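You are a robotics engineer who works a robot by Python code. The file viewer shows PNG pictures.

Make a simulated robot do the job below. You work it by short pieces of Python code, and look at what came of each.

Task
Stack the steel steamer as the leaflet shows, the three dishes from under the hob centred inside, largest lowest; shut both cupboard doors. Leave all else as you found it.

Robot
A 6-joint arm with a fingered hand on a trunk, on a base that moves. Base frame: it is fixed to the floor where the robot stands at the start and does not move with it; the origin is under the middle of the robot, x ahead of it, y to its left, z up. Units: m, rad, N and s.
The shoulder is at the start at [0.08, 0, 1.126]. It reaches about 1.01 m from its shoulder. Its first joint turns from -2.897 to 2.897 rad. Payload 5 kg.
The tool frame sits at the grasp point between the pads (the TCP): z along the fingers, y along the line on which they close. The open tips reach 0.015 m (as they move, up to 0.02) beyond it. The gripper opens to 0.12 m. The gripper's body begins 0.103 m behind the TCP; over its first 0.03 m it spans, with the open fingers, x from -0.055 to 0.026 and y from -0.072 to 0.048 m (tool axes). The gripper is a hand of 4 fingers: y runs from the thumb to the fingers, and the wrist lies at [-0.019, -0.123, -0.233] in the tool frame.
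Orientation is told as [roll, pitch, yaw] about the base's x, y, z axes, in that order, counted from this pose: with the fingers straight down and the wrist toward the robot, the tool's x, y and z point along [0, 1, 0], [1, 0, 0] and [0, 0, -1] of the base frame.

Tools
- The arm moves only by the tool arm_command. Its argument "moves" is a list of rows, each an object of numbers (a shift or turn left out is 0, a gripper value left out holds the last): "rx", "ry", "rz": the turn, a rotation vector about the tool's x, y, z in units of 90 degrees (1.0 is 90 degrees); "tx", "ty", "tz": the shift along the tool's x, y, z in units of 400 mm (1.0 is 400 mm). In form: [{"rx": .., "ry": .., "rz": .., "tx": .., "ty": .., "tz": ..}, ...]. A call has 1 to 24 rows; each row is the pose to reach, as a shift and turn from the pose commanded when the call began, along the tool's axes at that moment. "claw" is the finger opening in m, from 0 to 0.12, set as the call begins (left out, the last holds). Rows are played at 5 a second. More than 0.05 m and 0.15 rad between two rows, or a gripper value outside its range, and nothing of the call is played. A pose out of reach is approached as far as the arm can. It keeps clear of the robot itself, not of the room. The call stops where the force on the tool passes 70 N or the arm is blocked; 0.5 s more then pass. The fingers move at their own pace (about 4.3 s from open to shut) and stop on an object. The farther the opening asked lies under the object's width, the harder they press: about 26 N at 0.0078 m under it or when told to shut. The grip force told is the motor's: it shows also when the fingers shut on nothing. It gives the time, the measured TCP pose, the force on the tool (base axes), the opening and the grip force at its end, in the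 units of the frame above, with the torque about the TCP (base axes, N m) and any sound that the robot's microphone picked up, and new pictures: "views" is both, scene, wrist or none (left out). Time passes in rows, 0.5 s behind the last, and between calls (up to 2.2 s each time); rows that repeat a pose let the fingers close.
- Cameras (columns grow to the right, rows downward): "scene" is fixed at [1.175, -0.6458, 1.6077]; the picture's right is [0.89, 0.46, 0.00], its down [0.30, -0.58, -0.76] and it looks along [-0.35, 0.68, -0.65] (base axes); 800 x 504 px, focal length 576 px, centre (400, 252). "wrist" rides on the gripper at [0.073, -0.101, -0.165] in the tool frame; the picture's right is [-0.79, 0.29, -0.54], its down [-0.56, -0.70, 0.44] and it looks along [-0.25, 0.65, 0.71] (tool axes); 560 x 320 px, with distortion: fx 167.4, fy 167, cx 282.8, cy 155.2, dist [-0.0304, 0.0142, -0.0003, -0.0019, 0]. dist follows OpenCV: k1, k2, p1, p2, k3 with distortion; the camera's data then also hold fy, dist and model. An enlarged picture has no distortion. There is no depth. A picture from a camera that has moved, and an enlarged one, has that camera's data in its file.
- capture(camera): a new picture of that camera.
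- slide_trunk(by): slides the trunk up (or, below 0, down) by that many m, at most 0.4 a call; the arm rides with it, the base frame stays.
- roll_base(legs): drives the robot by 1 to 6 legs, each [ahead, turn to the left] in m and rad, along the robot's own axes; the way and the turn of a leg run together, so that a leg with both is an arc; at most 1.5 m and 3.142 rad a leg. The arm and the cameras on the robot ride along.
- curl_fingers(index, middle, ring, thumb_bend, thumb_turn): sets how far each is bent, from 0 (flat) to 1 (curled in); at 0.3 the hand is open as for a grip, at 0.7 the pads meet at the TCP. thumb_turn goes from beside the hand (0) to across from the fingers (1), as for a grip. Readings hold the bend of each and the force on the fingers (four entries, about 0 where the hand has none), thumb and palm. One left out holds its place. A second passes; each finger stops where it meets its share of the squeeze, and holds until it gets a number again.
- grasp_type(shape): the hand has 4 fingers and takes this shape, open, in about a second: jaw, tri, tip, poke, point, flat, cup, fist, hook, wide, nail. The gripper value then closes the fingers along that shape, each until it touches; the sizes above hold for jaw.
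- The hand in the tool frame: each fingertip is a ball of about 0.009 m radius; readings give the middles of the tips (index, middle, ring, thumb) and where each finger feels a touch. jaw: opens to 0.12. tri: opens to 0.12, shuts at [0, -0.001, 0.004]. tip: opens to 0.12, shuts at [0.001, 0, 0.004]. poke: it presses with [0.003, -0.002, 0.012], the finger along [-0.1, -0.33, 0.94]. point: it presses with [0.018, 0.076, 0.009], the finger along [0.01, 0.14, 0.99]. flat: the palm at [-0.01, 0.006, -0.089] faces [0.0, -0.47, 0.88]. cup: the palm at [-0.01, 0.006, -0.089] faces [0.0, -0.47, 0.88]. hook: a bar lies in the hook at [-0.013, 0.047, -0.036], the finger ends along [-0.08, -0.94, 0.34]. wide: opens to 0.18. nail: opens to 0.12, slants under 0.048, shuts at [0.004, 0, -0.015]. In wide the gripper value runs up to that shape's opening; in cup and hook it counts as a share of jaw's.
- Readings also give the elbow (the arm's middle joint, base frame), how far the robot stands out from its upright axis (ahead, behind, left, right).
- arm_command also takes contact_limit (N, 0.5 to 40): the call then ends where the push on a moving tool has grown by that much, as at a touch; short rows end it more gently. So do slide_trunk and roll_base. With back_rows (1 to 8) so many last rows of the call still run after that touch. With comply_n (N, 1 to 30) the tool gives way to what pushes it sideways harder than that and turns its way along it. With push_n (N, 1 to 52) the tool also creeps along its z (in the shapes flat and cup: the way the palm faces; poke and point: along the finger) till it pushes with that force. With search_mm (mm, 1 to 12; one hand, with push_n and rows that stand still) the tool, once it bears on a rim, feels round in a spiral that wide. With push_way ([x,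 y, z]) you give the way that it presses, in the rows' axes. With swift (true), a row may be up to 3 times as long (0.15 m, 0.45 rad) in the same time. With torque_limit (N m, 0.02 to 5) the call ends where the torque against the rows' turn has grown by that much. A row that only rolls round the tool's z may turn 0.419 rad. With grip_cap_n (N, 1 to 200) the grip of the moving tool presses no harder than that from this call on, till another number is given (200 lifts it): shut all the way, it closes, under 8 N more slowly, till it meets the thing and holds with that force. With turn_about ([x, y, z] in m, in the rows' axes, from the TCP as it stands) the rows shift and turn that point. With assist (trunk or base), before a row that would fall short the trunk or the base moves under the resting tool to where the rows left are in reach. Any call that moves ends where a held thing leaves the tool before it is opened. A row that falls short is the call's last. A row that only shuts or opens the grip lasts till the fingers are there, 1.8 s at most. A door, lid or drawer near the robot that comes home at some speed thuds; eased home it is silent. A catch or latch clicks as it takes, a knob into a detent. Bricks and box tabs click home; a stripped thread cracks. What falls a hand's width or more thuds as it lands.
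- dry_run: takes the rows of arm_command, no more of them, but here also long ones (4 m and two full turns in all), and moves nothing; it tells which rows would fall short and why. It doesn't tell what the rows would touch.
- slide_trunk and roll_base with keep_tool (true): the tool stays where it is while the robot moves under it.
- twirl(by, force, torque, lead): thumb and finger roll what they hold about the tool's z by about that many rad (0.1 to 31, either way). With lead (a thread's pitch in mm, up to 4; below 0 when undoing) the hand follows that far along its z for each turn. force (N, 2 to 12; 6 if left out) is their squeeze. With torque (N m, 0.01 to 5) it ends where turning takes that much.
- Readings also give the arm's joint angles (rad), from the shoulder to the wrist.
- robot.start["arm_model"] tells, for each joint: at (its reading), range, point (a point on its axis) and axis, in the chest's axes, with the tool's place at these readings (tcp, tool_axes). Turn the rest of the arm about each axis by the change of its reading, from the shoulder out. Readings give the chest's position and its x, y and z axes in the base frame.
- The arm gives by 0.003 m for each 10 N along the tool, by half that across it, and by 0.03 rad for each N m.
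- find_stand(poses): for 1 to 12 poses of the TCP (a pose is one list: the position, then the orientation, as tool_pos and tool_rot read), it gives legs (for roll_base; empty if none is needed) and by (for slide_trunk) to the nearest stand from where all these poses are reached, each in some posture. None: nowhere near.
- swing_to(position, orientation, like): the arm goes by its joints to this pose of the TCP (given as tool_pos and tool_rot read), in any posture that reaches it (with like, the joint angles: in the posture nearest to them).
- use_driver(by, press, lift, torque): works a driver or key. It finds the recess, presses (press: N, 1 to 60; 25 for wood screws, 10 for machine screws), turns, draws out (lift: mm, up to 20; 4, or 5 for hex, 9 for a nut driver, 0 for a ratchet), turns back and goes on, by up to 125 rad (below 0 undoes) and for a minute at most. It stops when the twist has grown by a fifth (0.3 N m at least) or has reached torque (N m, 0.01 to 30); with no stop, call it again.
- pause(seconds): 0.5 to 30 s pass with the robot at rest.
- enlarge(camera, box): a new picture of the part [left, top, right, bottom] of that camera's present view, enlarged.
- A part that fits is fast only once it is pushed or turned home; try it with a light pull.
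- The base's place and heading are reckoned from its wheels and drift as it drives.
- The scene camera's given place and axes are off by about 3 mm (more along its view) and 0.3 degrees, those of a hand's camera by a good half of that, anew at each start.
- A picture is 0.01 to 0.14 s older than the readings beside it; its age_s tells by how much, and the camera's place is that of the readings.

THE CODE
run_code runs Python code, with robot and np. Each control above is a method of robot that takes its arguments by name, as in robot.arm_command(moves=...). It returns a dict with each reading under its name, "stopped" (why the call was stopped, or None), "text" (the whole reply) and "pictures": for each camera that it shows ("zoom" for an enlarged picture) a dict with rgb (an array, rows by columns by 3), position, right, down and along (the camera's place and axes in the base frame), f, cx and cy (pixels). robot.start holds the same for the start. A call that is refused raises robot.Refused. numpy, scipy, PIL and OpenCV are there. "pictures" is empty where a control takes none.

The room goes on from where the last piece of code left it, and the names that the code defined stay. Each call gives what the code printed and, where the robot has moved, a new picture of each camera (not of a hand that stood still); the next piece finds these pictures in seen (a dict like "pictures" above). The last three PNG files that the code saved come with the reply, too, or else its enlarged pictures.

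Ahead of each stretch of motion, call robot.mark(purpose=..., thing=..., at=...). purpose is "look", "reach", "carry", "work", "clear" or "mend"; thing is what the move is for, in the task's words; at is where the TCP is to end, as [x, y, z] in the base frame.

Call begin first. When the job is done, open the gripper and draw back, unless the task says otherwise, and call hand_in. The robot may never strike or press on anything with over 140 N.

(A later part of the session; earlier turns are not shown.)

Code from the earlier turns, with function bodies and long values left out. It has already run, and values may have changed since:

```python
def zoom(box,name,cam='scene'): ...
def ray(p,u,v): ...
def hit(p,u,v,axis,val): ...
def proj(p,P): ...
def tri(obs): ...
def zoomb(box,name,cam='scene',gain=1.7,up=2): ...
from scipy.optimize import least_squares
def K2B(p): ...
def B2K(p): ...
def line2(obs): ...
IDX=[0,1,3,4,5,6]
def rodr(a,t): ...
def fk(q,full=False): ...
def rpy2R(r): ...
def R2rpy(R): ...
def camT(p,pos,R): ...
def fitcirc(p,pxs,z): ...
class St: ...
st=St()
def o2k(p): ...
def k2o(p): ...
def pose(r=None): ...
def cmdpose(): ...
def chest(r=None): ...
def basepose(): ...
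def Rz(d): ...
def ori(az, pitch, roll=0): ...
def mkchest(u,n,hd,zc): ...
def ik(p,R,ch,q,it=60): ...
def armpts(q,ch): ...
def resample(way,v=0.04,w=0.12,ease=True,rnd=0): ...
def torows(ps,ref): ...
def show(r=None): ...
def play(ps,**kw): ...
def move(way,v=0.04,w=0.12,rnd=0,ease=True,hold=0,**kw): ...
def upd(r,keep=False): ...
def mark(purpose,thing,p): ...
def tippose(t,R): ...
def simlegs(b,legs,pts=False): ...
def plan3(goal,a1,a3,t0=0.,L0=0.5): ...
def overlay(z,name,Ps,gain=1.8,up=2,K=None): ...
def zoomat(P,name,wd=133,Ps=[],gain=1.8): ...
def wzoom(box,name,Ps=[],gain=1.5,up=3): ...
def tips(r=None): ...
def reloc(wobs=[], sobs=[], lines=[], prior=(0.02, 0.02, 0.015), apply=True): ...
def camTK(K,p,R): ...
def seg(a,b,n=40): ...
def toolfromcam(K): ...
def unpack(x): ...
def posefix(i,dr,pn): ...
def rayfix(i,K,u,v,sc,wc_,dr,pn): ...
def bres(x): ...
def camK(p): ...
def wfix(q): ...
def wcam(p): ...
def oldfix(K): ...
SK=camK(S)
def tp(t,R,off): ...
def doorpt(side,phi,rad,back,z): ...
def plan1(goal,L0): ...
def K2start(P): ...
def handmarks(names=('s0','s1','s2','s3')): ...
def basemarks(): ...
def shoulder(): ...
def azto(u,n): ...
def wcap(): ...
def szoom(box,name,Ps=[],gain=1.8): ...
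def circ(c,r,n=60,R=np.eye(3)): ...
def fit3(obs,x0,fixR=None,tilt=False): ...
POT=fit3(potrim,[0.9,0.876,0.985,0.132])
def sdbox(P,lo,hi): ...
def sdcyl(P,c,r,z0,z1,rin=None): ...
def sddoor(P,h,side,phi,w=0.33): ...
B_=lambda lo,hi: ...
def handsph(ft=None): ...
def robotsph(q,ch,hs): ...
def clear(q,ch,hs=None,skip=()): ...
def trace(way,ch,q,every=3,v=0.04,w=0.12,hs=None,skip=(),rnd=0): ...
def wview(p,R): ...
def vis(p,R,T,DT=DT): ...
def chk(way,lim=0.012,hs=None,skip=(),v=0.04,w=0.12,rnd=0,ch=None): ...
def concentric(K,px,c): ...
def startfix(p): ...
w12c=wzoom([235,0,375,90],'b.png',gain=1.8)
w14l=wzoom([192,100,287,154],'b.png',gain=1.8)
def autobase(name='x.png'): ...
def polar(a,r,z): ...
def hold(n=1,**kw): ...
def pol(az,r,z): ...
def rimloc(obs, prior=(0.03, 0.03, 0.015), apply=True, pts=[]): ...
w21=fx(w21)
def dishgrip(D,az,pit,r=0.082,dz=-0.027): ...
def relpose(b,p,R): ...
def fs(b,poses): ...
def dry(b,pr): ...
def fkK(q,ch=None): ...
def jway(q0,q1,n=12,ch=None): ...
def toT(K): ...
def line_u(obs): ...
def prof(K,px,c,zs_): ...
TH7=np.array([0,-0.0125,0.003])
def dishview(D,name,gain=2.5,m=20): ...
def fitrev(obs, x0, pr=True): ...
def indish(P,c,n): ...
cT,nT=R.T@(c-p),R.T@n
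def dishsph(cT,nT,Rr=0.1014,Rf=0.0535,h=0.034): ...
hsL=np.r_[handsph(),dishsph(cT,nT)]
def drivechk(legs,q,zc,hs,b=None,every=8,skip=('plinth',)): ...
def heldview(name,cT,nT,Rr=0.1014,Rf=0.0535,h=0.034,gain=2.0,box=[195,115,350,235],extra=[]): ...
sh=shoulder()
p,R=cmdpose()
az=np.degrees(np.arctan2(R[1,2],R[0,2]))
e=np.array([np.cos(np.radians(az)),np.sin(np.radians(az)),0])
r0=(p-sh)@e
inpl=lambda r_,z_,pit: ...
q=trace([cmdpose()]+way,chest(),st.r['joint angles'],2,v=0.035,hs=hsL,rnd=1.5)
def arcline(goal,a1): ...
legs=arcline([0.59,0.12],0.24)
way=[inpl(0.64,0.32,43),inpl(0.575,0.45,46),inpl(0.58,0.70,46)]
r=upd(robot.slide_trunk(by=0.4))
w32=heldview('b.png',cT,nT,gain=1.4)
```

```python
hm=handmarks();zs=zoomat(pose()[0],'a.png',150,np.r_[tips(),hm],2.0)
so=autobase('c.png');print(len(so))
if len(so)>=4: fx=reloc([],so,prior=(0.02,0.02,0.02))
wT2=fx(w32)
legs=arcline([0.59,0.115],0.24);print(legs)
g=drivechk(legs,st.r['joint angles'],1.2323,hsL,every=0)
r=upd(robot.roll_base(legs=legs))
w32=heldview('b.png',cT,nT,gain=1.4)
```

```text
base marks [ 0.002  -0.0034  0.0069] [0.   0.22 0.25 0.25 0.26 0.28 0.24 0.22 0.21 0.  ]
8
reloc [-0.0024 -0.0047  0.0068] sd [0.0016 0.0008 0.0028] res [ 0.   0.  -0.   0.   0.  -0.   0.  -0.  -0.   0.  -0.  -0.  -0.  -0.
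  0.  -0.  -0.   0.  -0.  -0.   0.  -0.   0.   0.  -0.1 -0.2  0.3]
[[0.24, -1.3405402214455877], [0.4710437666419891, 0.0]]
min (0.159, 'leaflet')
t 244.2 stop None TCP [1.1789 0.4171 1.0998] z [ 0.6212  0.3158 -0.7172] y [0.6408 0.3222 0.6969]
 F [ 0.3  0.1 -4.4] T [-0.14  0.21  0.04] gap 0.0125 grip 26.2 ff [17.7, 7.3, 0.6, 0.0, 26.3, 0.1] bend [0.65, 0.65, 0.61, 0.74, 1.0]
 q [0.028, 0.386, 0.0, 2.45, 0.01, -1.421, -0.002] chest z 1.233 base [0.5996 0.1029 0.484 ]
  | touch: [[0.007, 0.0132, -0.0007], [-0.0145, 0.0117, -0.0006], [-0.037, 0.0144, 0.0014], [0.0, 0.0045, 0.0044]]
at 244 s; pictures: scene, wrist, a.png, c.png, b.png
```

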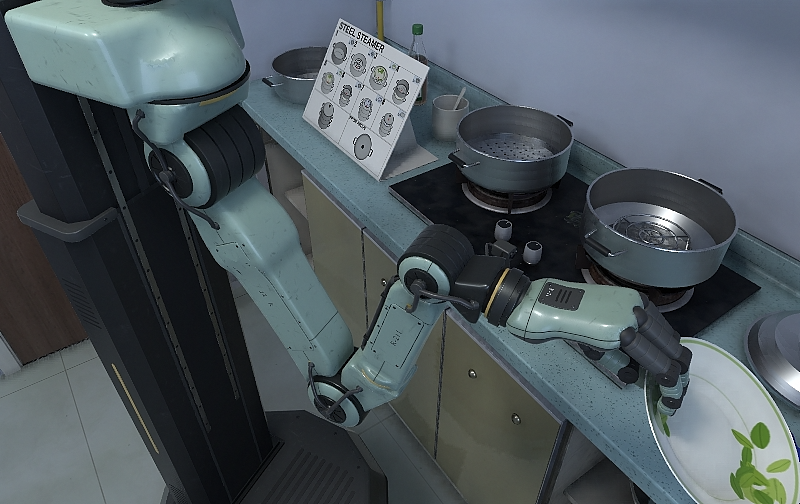

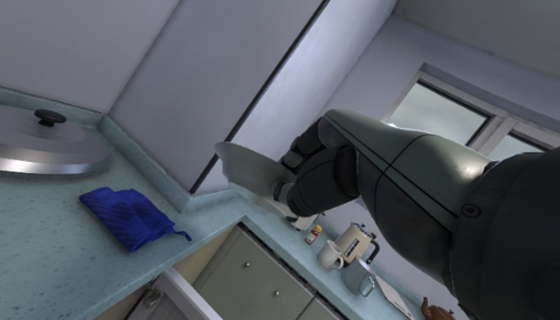

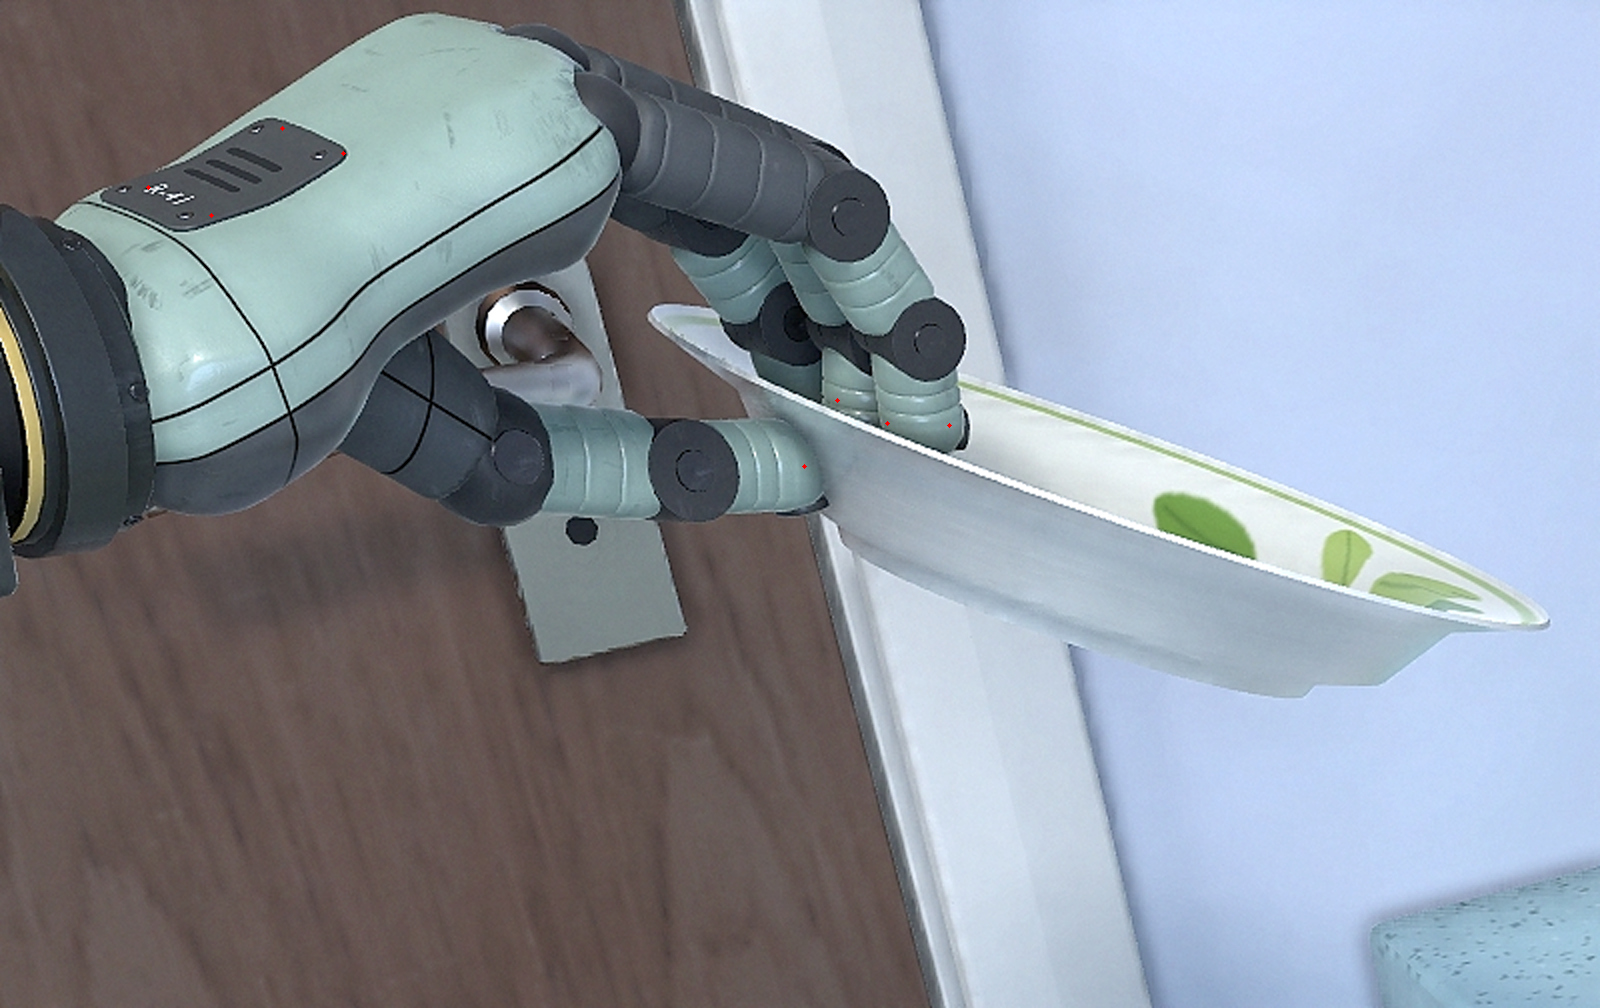

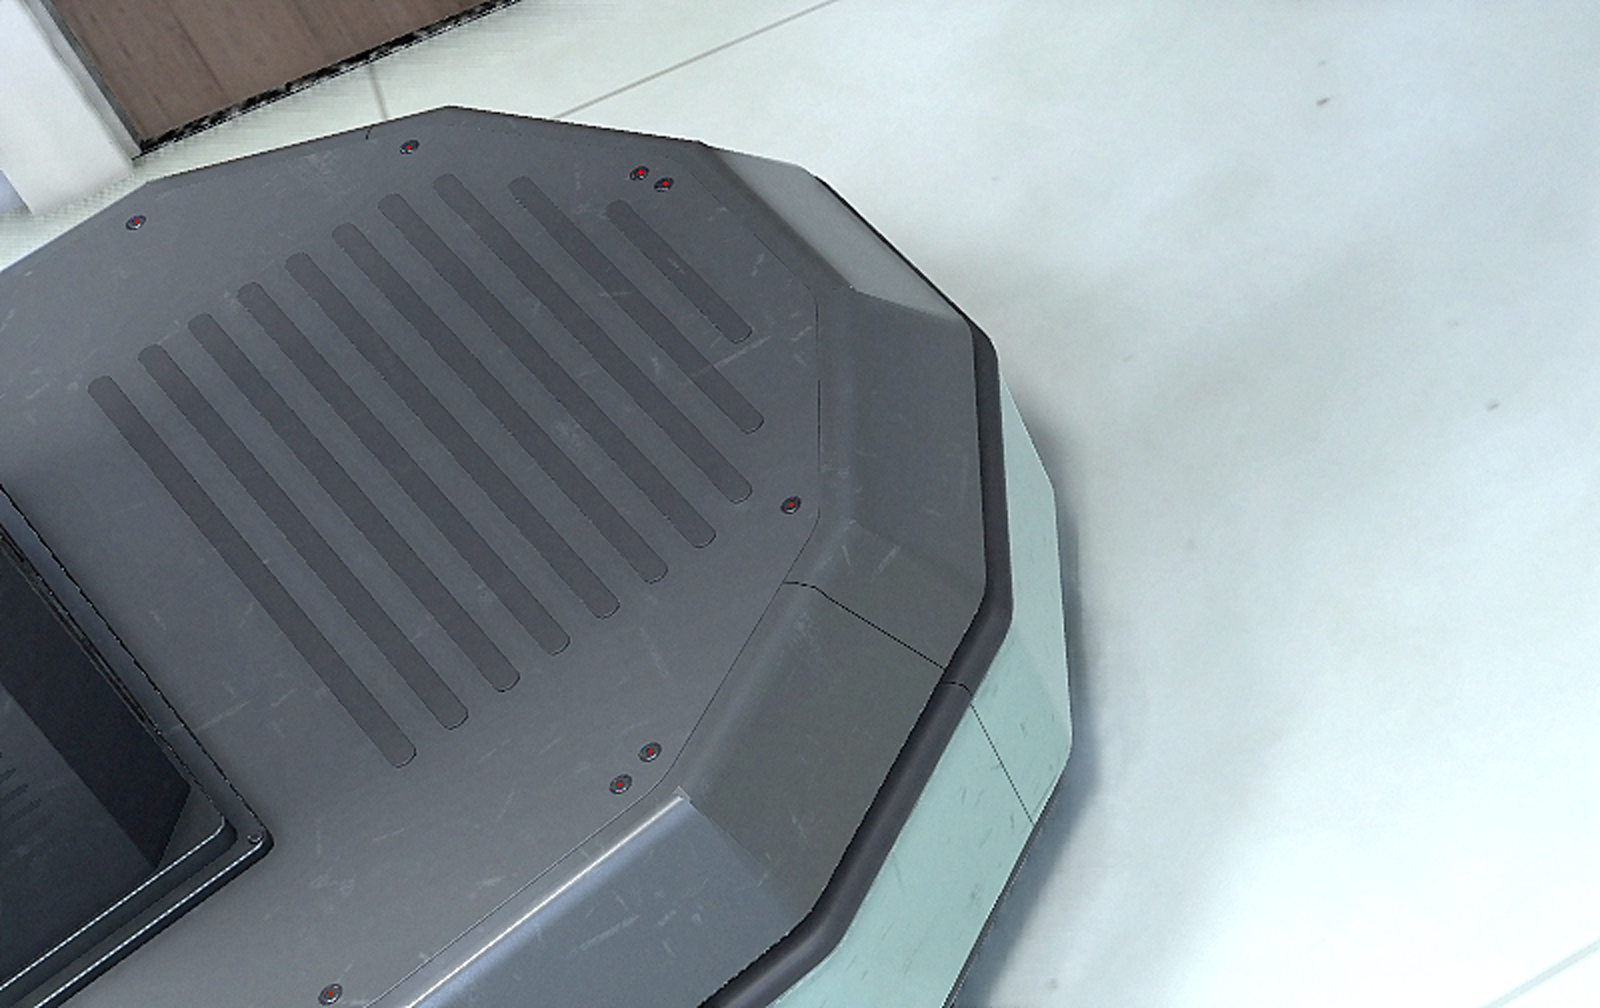

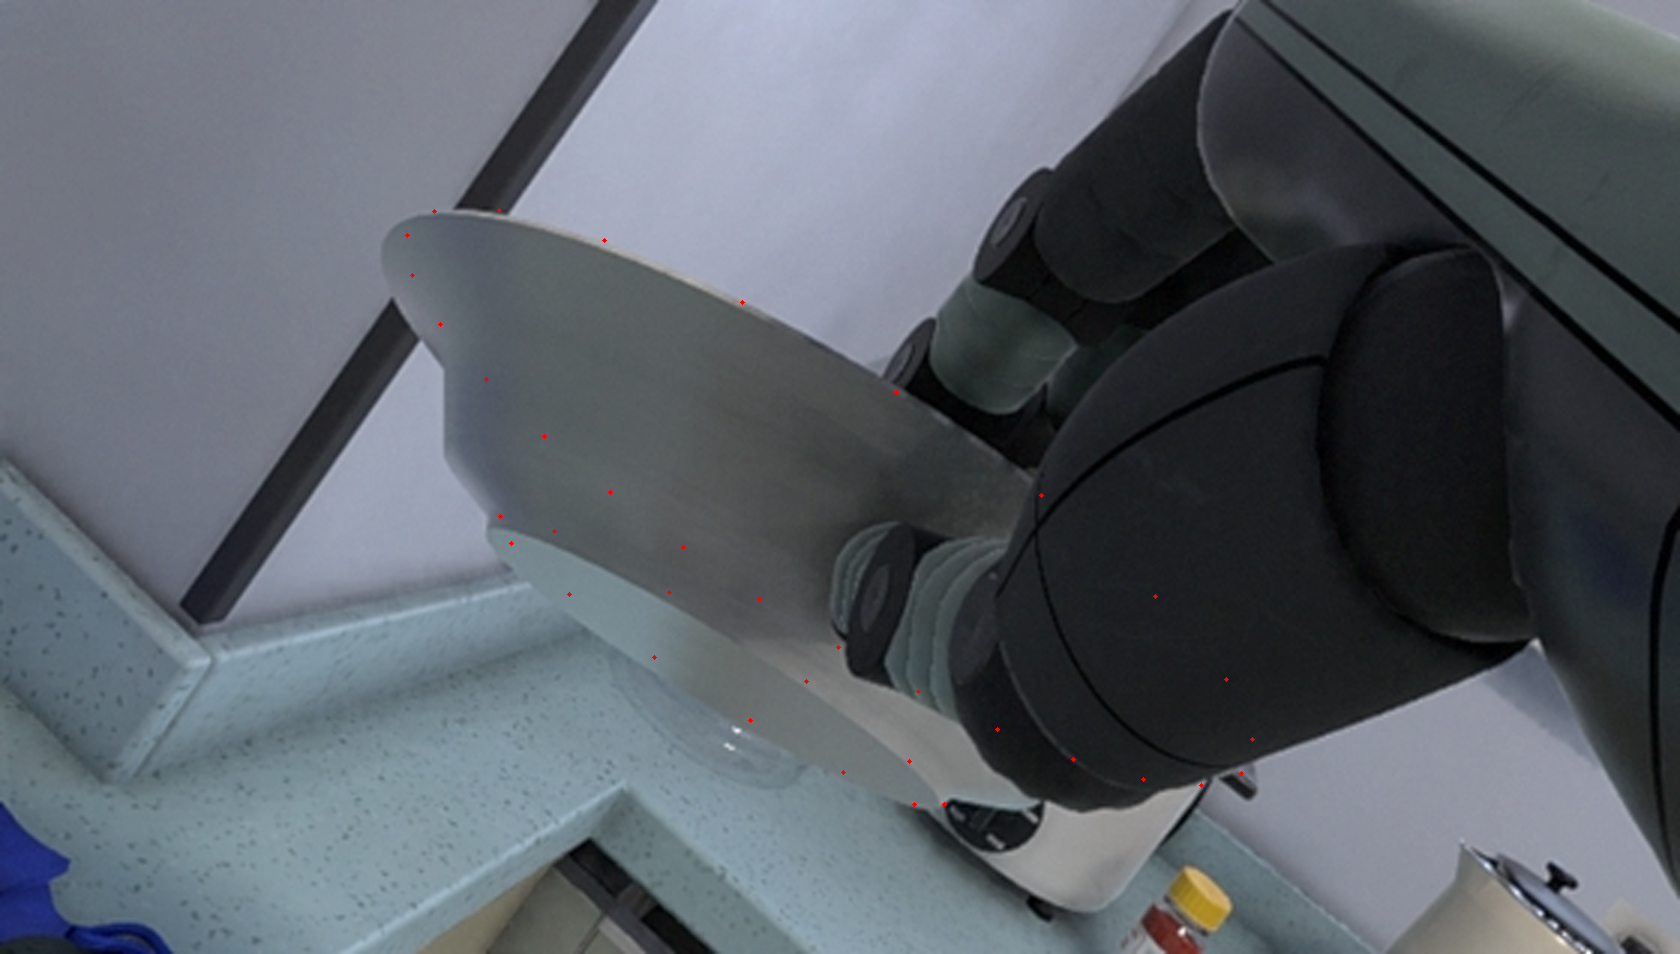

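```python
zside=zs;hm=handmarks();zs=zoomat(np.mean(hm,0),'a.png',120,hm,2.0)
zs2=szoom([600,300,800,504],'b.png',[],1.3)
wlid=wzoom([0,80,130,190],'c.png',[],gain=1.6)
print(proj(zs,np.array(hm))*2,proj(SK,basemarks()))
```

```text
[[ 649.9659  370.2523]
 [1044.8376  461.1845]
 [ 959.5624  661.7974]
 [ 558.6597  568.7284]] [[297.5492 418.3863]
 [334.9683 434.7563]
 [357.675  468.9921]
 [359.1231 515.4645]
 [357.2428 522.0361]
 [285.5147 595.8808]
 [229.6467 600.5733]
 [222.5986 598.7212]
 [182.649  569.7938]
 [169.4045 523.3256]]
at 244 s; pictures: a.png, b.png, c.png
```

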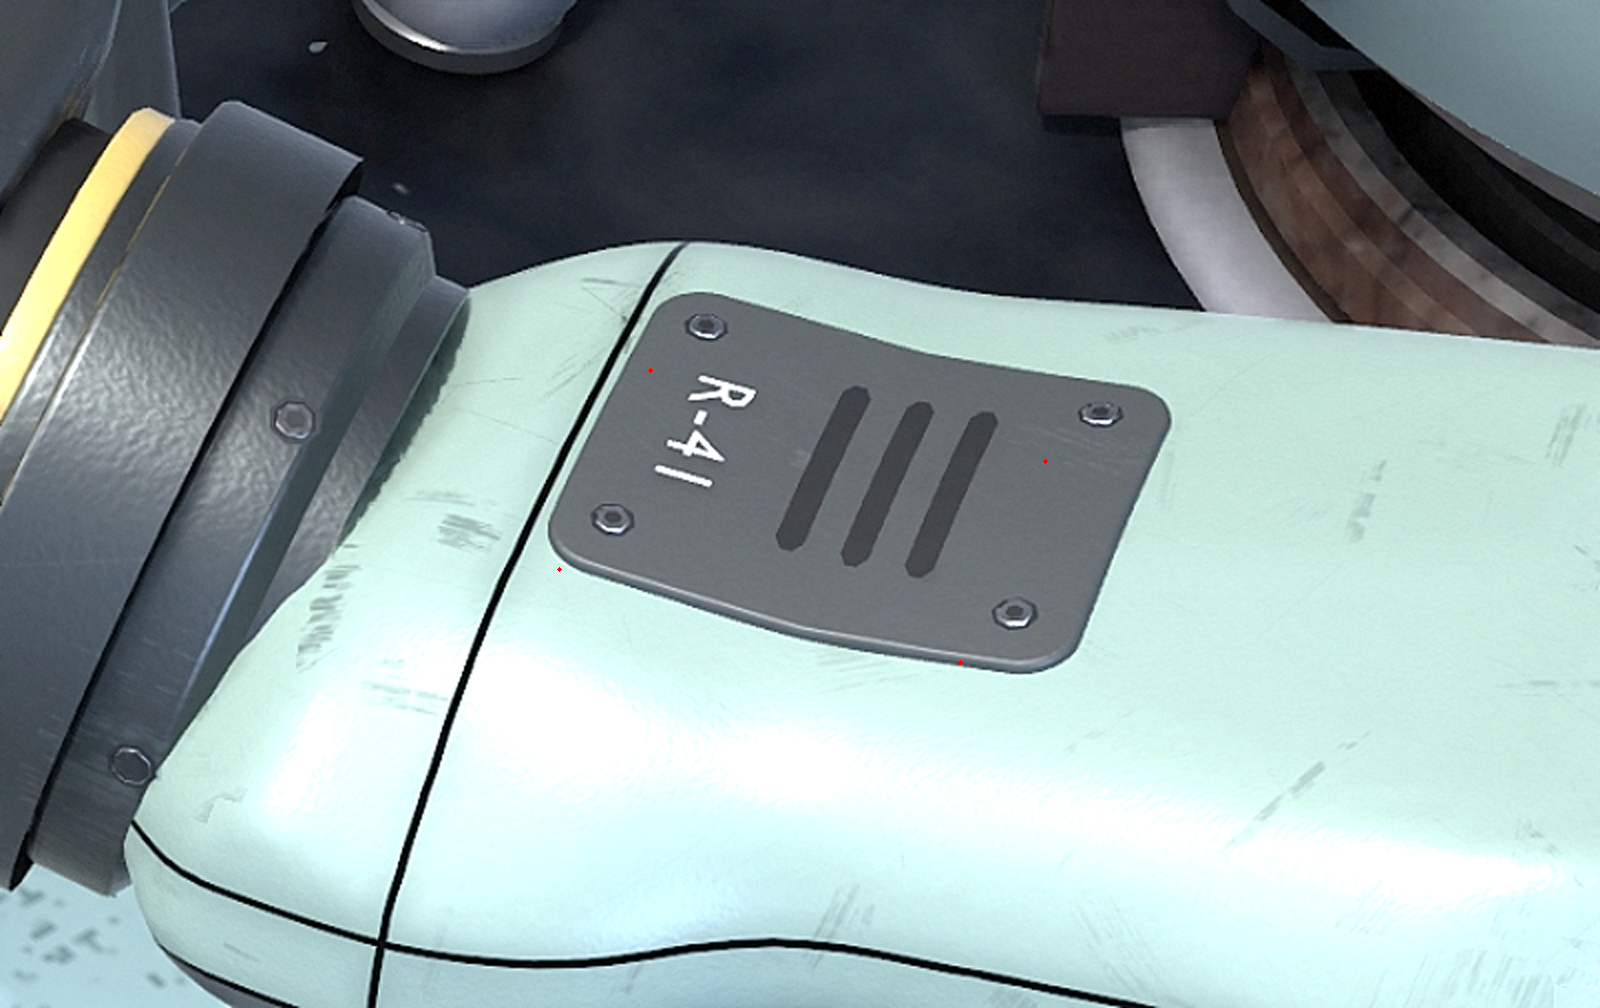

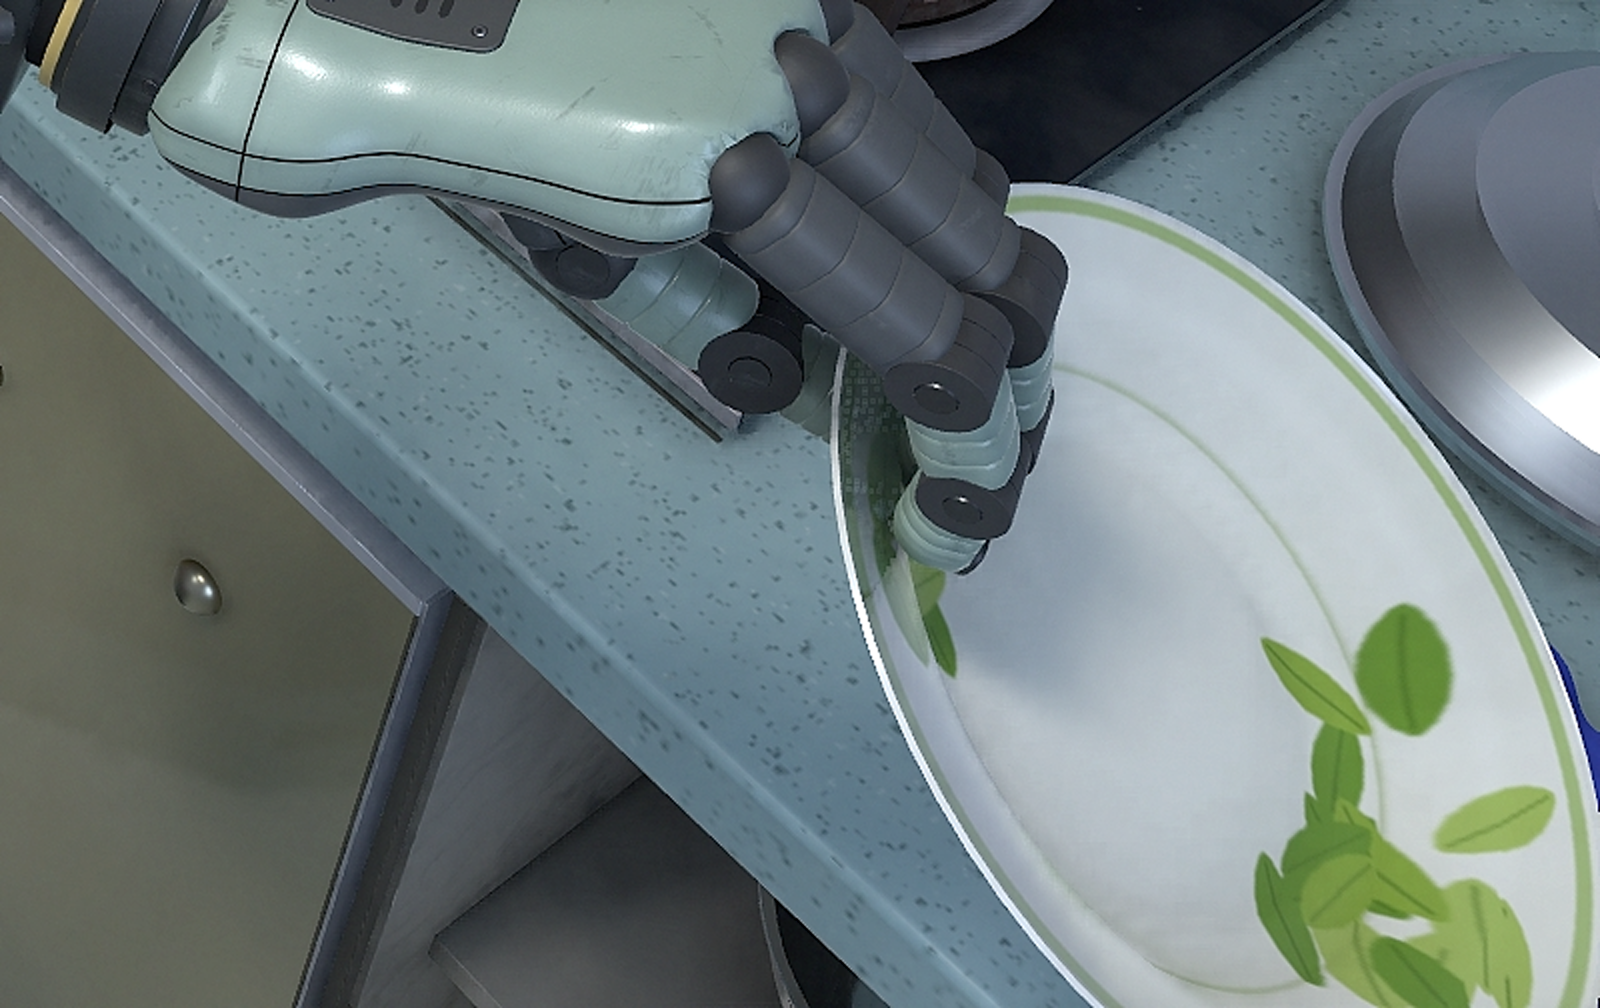

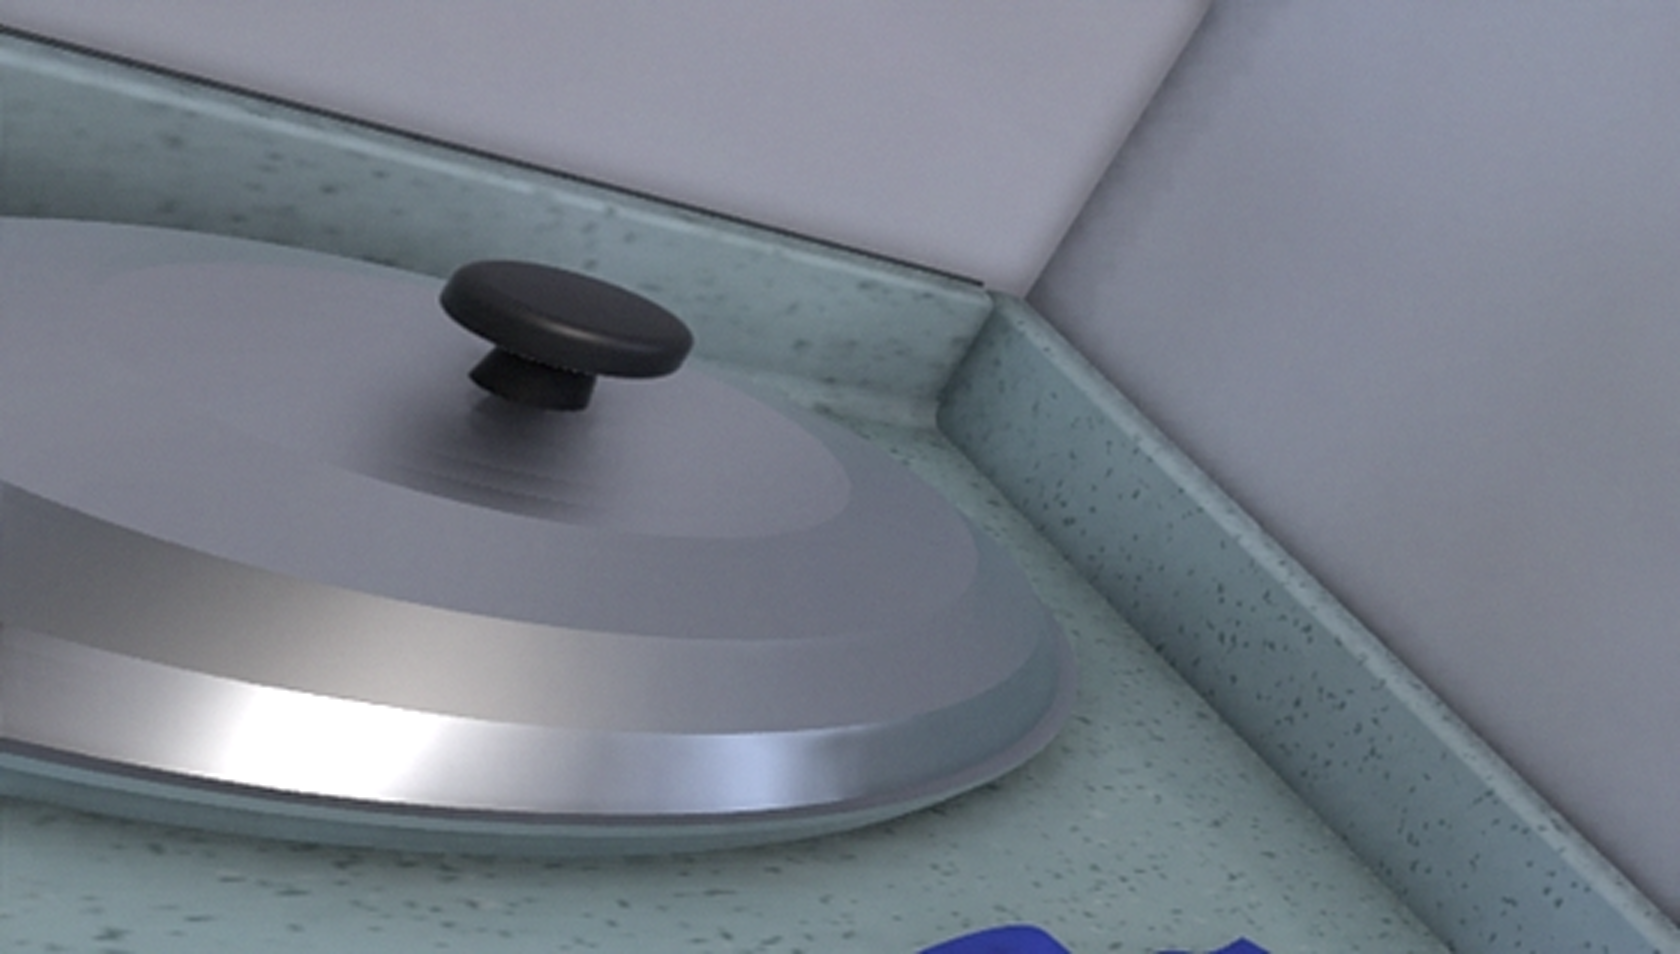

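```python
obs=[(706,326),(1101,413),(1015,612),(613,519)]
so=[(zs,*(np.array(o)/2),P) for o,P in zip(obs,hm)]
fx=reloc([],so,prior=(0.02,0.02,0.008));w32=fx(w32);wlid=fx(wlid)
rs=np.array([(1020,182),(1100,196),(1200,240),(1300,315),(1400,412),(1490,540),(1555,670),(1595,800),(833,400),(833,500),(858,620),(910,750),(985,880),(1080,995)])/2
rp=np.array([(381,258),(395,228),(440,211),(510,215),(600,243),(700,286),(800,338),(900,394),(1000,453)])/3
fp=np.array([(487,537),(505,528),(570,551),(650,593),(730,640),(810,695),(890,757),(938,800),(920,808),(860,785),(780,743),(690,690),(600,630),(520,572)])/3
p,R=pose();n0=R@nT
c,n=fitrev([(zs2,rs,0.1014,0.001),(w32,rp,0.1014,0.001),(w32,fp,0.0535,-0.034)],np.r_[p+R@cT,n0[:2]/n0[2]])
c2,n2=fitrev([(zs2,rs,0.1014,0.001)],np.r_[p+R@cT,n0[:2]/n0[2]])
cT,nT=R.T@(c-p),R.T@n;print(cT,nT,indish(tips(),c,n))
print('knob',tri([(wlid,566/3,319/3),(w21,1178/3,812/3)]),tri([(wlid,566/3,319/3),(w21,1178/3,812/3),(w14l,938/3,295/3),(w12c,651/3,152/3)]))
zb=szoom([270,400,400,504],'a.png',basemarks(),2.4);print(proj(zb,basemarks()[:3])*2)
```

```text
reloc [-0.0012  0.0073 -0.0002] sd [0.001  0.0012 0.0079] res [ 0.   0.1  0.  -0.1  0.   0.1  0.   0.  -0.   0.  -0.1 -0.1 -0.1  0.4
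 -0. ]
centre [1.2489 0.4554 1.079 ] tilt 27.9 toward 22 rms mm 0.8 sd [0.0002 0.0002 0.0002 0.0022 0.0017]
centre [1.2515 0.4482 1.0858] tilt 28.2 toward 24 rms mm 0.37 sd [0.001  0.003  0.0032 0.0042 0.0069]
[-0.0045  0.0411  0.0689] [-0.0398  0.9499 -0.3099] [[ 0.0703 -0.0029]
 [ 0.0709 -0.0015]
 [ 0.0774  0.0034]
 [ 0.0788 -0.0177]]
knob (array([1.2354, 0.9501, 0.8867]), [0.0013757809227750004, 0.0013757809227752]) (array([1.2345, 0.9502, 0.8878]), [0.0016742703946278316, 0.0016803004462297745, 0.0030195552522016608, 0.0016219312231352846])
[[ 459.1708  162.3426]
 [ 821.4334  320.2876]
 [1041.9468  650.4371]]
at 244 s; pictures: a.png
```

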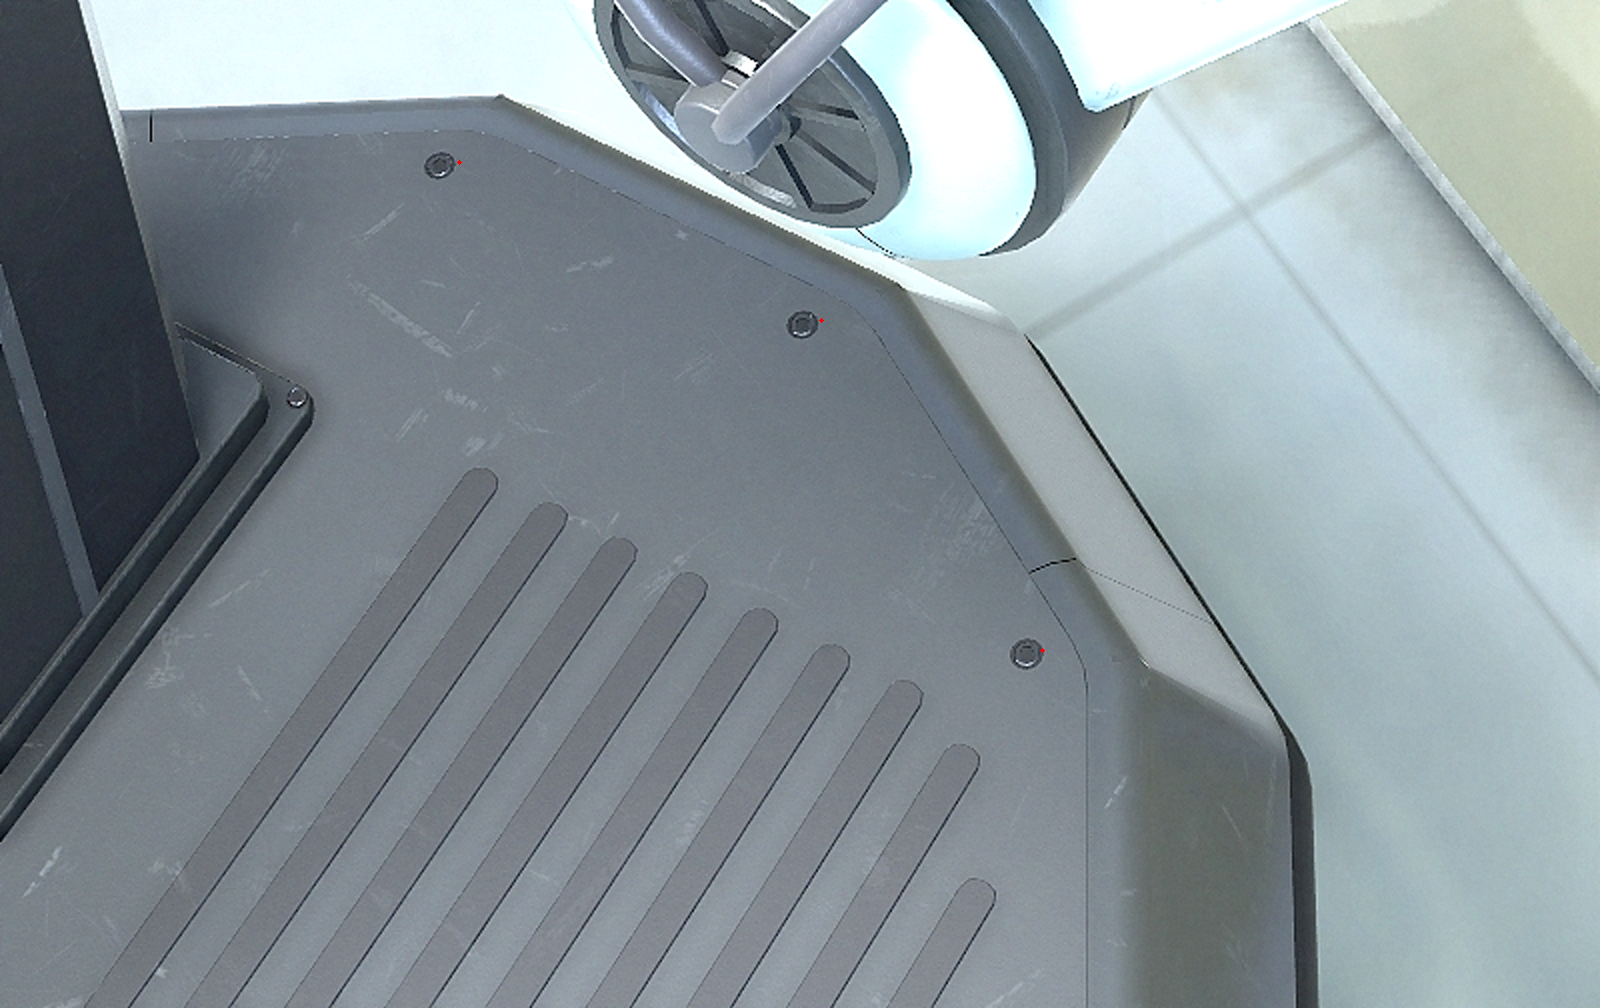

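```python
hm=handmarks();bm=basemarks()
so=[(zs,*(np.array(o)/2),P) for o,P in zip(obs,hm)]+[(zb,*(np.array(o)/2),P) for o,P in zip([(439,165),(802,324),(1026,653)],bm[:3])]
fx=reloc([],so,prior=(0.02,0.02,0.03));wlid=fx(wlid)
print('knob',tri([(wlid,566/3,319/3),(w21,1178/3,812/3)]))
KT=toT(zs2)
for nm,u,v,x in [('IP',750,373,-0.010),('MP',583,268,-0.010),('rPIP',936,397,-0.046),('rDIP',962,509,-0.045)]: print(nm,np.round(hit(KT,u/2,v/2,0,x),4))
zp=szoom([570,150,770,310],'a.png',[])
for u,v in [(503,427),(918,545),(670,595),(683,547)]:
    P=hit(zp,u/2,v/2,2,0.912);print(np.round(P,4),round(np.degrees(np.arctan2(P[1]-0.8735,P[0]-0.9005))))
inn=np.array([(293,290),(315,222),(380,168),(480,132),(600,120),(740,134),(880,172),(1010,230),(1120,305),(1190,385),(1216,465),(1195,535),(1130,585),(1030,620)])/2
out=np.array([(275,290),(300,215),(372,156),(480,122),(600,110),(750,124),(890,161),(1130,295),(1205,380),(1234,468),(1210,545)])/2
for z_ in (0.982,0.984,0.986): print(fitcirc(zp,inn,z_),fitcirc(zp,out,z_))
print(shoulder(),azto(*POT[:2]),basepose())
```

```text
reloc [-0.0016  0.001   0.0088] sd [0.0007 0.0011 0.0024] res [ 0.1  0.6  0.5  0.   0.6  0.5  0.2  0.5  0.3  0.1  0.3  0.2 -0.2 -1.2
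 -0.1  0.2 -0.7 -0.3  0.1 -0.6 -0.2 -0.1  0.1  0.3]
knob (array([1.2282, 0.9471, 0.8904]), [0.000548350453317704, 0.0005483504533175767])
IP [-0.01   -0.0119 -0.0227]
MP [-0.01   -0.0306 -0.0592]
rPIP [-0.046   0.0452 -0.0395]
rDIP [-0.045   0.0343 -0.0097]
[0.8295 0.8798 0.912 ] 175
[0.9411 0.9352 0.912 ] 57
[0.9131 0.8529 0.912 ] -59
[0.9008 0.8755 0.912 ] 82
(array([0.897 , 0.8742]), 0.1273, 0.0011) (array([0.8962, 0.876 ]), 0.1325, 0.0008)
(array([0.8984, 0.8714]), 0.1269, 0.0011) (array([0.8977, 0.8732]), 0.1321, 0.0008)
(array([0.8998, 0.8685]), 0.1265, 0.0011) (array([0.8991, 0.8703]), 0.1317, 0.0008)
[0.6712 0.147  1.2329] 72.52202592853304 [0.5995 0.1063 0.4925]
at 244 s; pictures: a.png
```

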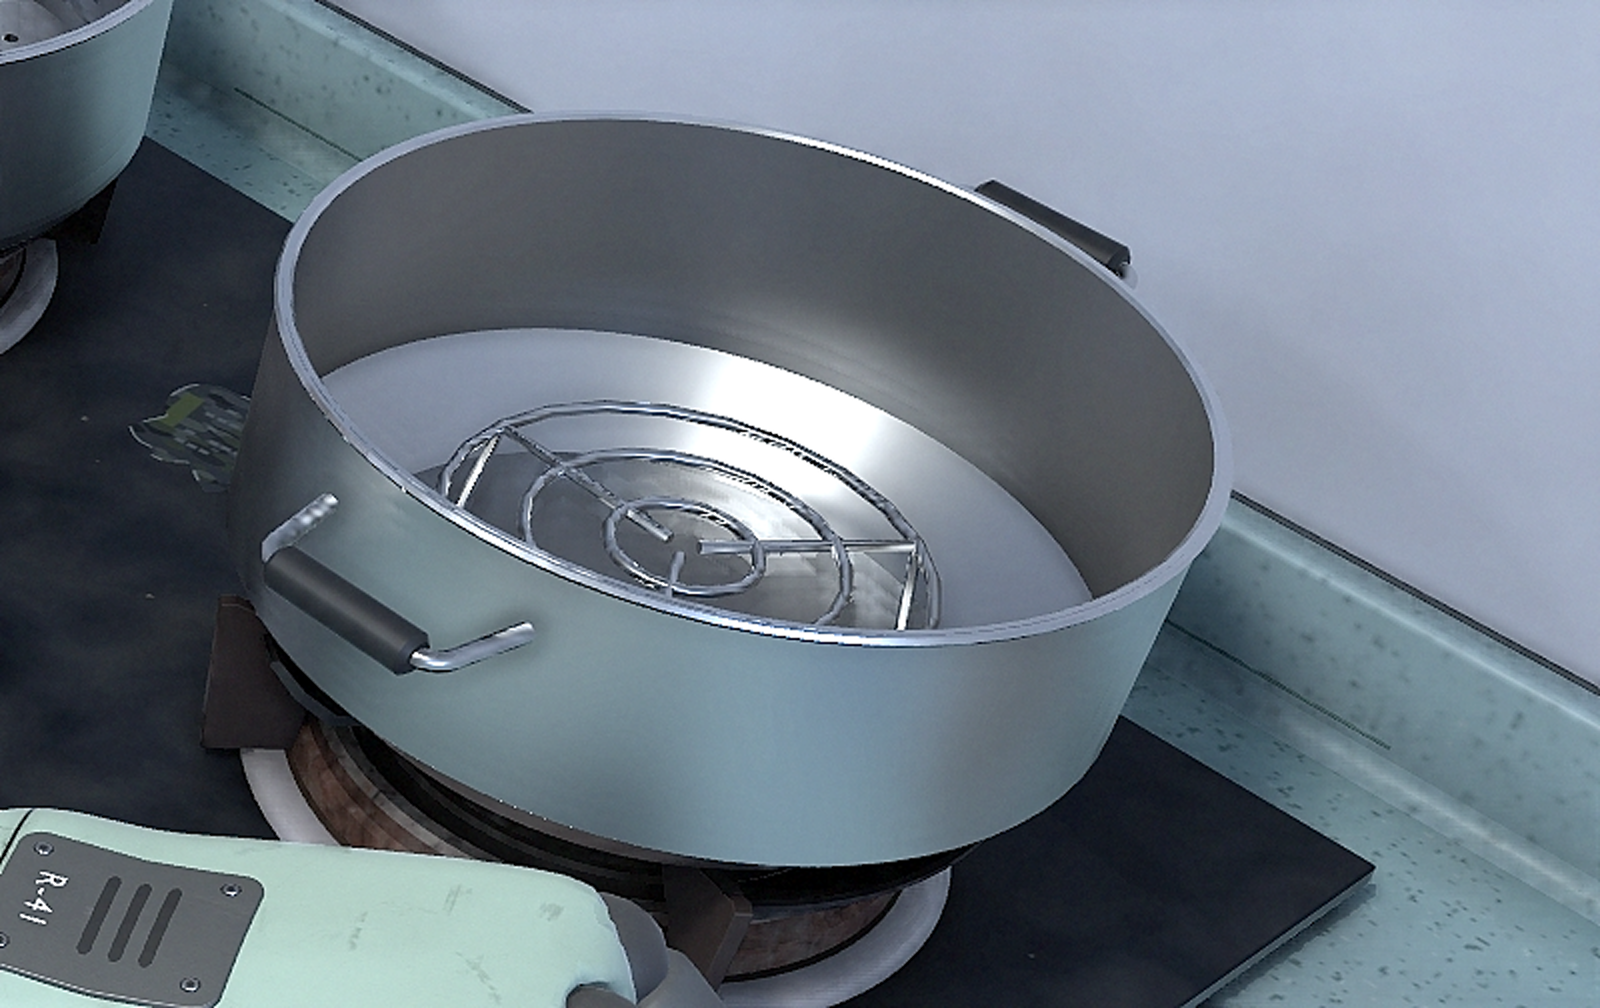

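```python
POT=np.array([0.8987,0.872,0.984,0.132])
PROF1=np.array([(0.0535,-0.034),(0.0545,-0.031),(0.068,-0.026),(0.0795,-0.011),(0.1014,-0.001),(0.1014,0.001)])
def dens(P,n=14): return np.vstack([np.linspace(a,b,n,endpoint=False) for a,b in zip(P,P[1:])]+[P[-1:]])
TH74=np.array([(0.001,-0.0007,0.0095),(-0.012,-0.0227,0.0105),(-0.0306,-0.059,0.012),(-0.042,-0.10,0.018)])
TH68=np.array([(-0.0125,0.003,0.0095),(-0.0235,-0.0215,0.0105),(-0.037,-0.062,0.012),(-0.045,-0.10,0.018)])
def th2d(TH,rt,zt,p):
    s,c_=np.sin(np.radians(p)),np.cos(np.radians(p));T=dens(TH,20);d=T[:,:2]-T[0,:2]
    return np.c_[rt-(d[:,0]*s+d[:,1]*c_),zt+d[:,0]*c_-d[:,1]*s,T[:,2]]
def dish2d(PR,beta,piv,pts=None):
    P=(dens(PR) if pts is None else np.atleast_2d(pts))-[-PR[0,0],PR[0,1]];s,c_=np.sin(np.radians(beta)),np.cos(np.radians(beta))
    return np.c_[piv[0]+P[:,0]*c_-P[:,1]*s,piv[1]+P[:,0]*s+P[:,1]*c_]
def rest(PR,T,piv,b0,pen=0.0007):
    for b in np.arange(b0+3,-0.01,-0.25):
        D=dish2d(PR,b,piv);d=np.linalg.norm(D[:,None]-T[None,:,:2],axis=2)-T[None,:,2]
        if d.min()<-pen:
            i,j=np.unravel_index(d.argmin(),d.shape);v=D[i]-T[j,:2];return b,round(dens(PR)[i,0],4),j,round(np.degrees(np.arctan2(-v[0],v[1])))
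    return 0.,None,None,None
def potclr(T,zr):
    W=dens(np.array([(0.127,zr-0.08),(0.127,zr),(0.132,zr)]),30);return round(float((np.linalg.norm(W[:,None]-T[None,:,:2],axis=2)-T[None,:,2]).min()),4)
piv=(-0.0535-0.003,0.915)
for be,p_ in ((28,46),(24,50),(20,56),(17,60)):
    t=dish2d(PROF1,be,piv,[0.080,-0.0177])[0];print(be,p_,np.round(t,4),potclr(th2d(TH74,*t,p_),0.984))
b=20
for TH,rt,zt,p_ in [(TH74,0.0635,0.976,56),(TH68,0.0725,0.9655,56),(TH68,0.078,0.964,64),(TH68,0.084,0.961,72),(TH68,0.091,0.957,82),(TH68,0.098,0.952,92),(TH68,0.103,0.950,98),(TH68,0.107,0.951,102),(TH68,0.110,0.953,105),(TH68,0.112,0.965,105)]:
    T=th2d(TH,rt,zt,p_);o=rest(PROF1,T,piv,b);b=o[0];print(rt,zt,p_,o,potclr(T,0.984))
def thpose(C,az,rt,zt,p_,tip,lat=0.):
    e=np.array([np.cos(np.radians(az)),np.sin(np.radians(az))]);return tp(np.r_[C[:2]-rt*e+lat*np.array([-e[1],e[0]]),zt],ori(az,p_),np.array(tip))
for zc_ in (1.233,1.33,1.43):
    ch=(np.r_[chest()[0][:2],zc_],chest()[1]);q=[-0.8,0.4,0,2,0,-1,0]
    for rt,zt,p_ in ((0.054,0.992,46),(0.11,0.953,105),(0.11,1.02,100)):
        q,e=ik(*thpose(POT,70,rt,zt,p_,TH7),ch,q);print(zc_,p_,np.round(q[IDX],2),round(e,3),clear(q,ch,handsph()[:6]))
```

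```text
28 46 [0.0537 0.9921] 0.0178
24 50 [0.0588 0.9842] 0.0133
20 56 [0.0634 0.976 ] 0.0104
17 60 [0.0664 0.9696] 0.0076
0.0635 0.976 56 (np.float64(22.5), np.float64(0.0738), np.int64(0), 76) 0.0104
0.0725 0.9655 56 (np.float64(15.25), np.float64(0.077), np.int64(0), 71) 0.0044
0.078 0.964 64 (np.float64(13.5), np.float64(0.1014), np.int64(14), 40) 0.007
0.084 0.961 72 (np.float64(12.0), np.float64(0.1014), np.int64(13), 54) 0.0071
0.091 0.957 82 (np.float64(9.75), np.float64(0.1014), np.int64(11), 63) 0.0066
0.098 0.952 92 (np.float64(6.5), np.float64(0.1014), np.int64(8), 68) 0.0051
0.103 0.95 98 (np.float64(3.5), np.float64(0.1014), np.int64(4), 75) 0.0039
0.107 0.951 102 (np.float64(0.25), np.float64(0.1014), np.int64(0), 92) 0.0027
0.11 0.953 105 (0.0, None, None, None) 0.0018
0.112 0.965 105 (0.0, None, None, None) 0.0015
1.233 46 [-0.76  0.4   1.95 -0.04 -0.94  0.03] 0.0 (0.056, 'pot', 1)
1.233 105 [-0.75  0.87  1.49 -0.01 -1.97  0.02] 0.0 (0.064, 'pot', 2)
1.233 100 [-0.75  0.93  1.58 -0.01 -2.01  0.02] 0.012 (0.129, 'pot', 2)
1.33 46 [-0.76  0.28  1.82 -0.05 -0.68  0.04] 0.0 (0.056, 'pot', 1)
1.33 105 [-0.75  0.73  1.43 -0.01 -1.78  0.02] 0.0 (0.064, 'pot', 2)
1.33 100 [-0.75  0.77  1.57 -0.01 -1.87  0.02] 0.0 (0.125, 'pot', 2)
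1.43 46 [-0.76  0.21  1.61 -0.08 -0.4   0.08] 0.0 (0.056, 'pot', 1)
1.43 105 [-0.75  0.64  1.3  -0.01 -1.55  0.02] 0.0 (0.064, 'pot', 2)
1.43 100 [-0.75  0.64  1.49 -0.01 -1.66  0.02] 0.0 (0.125, 'pot', 2)
at 244 s; pictures: none, as the robot has not moved
```

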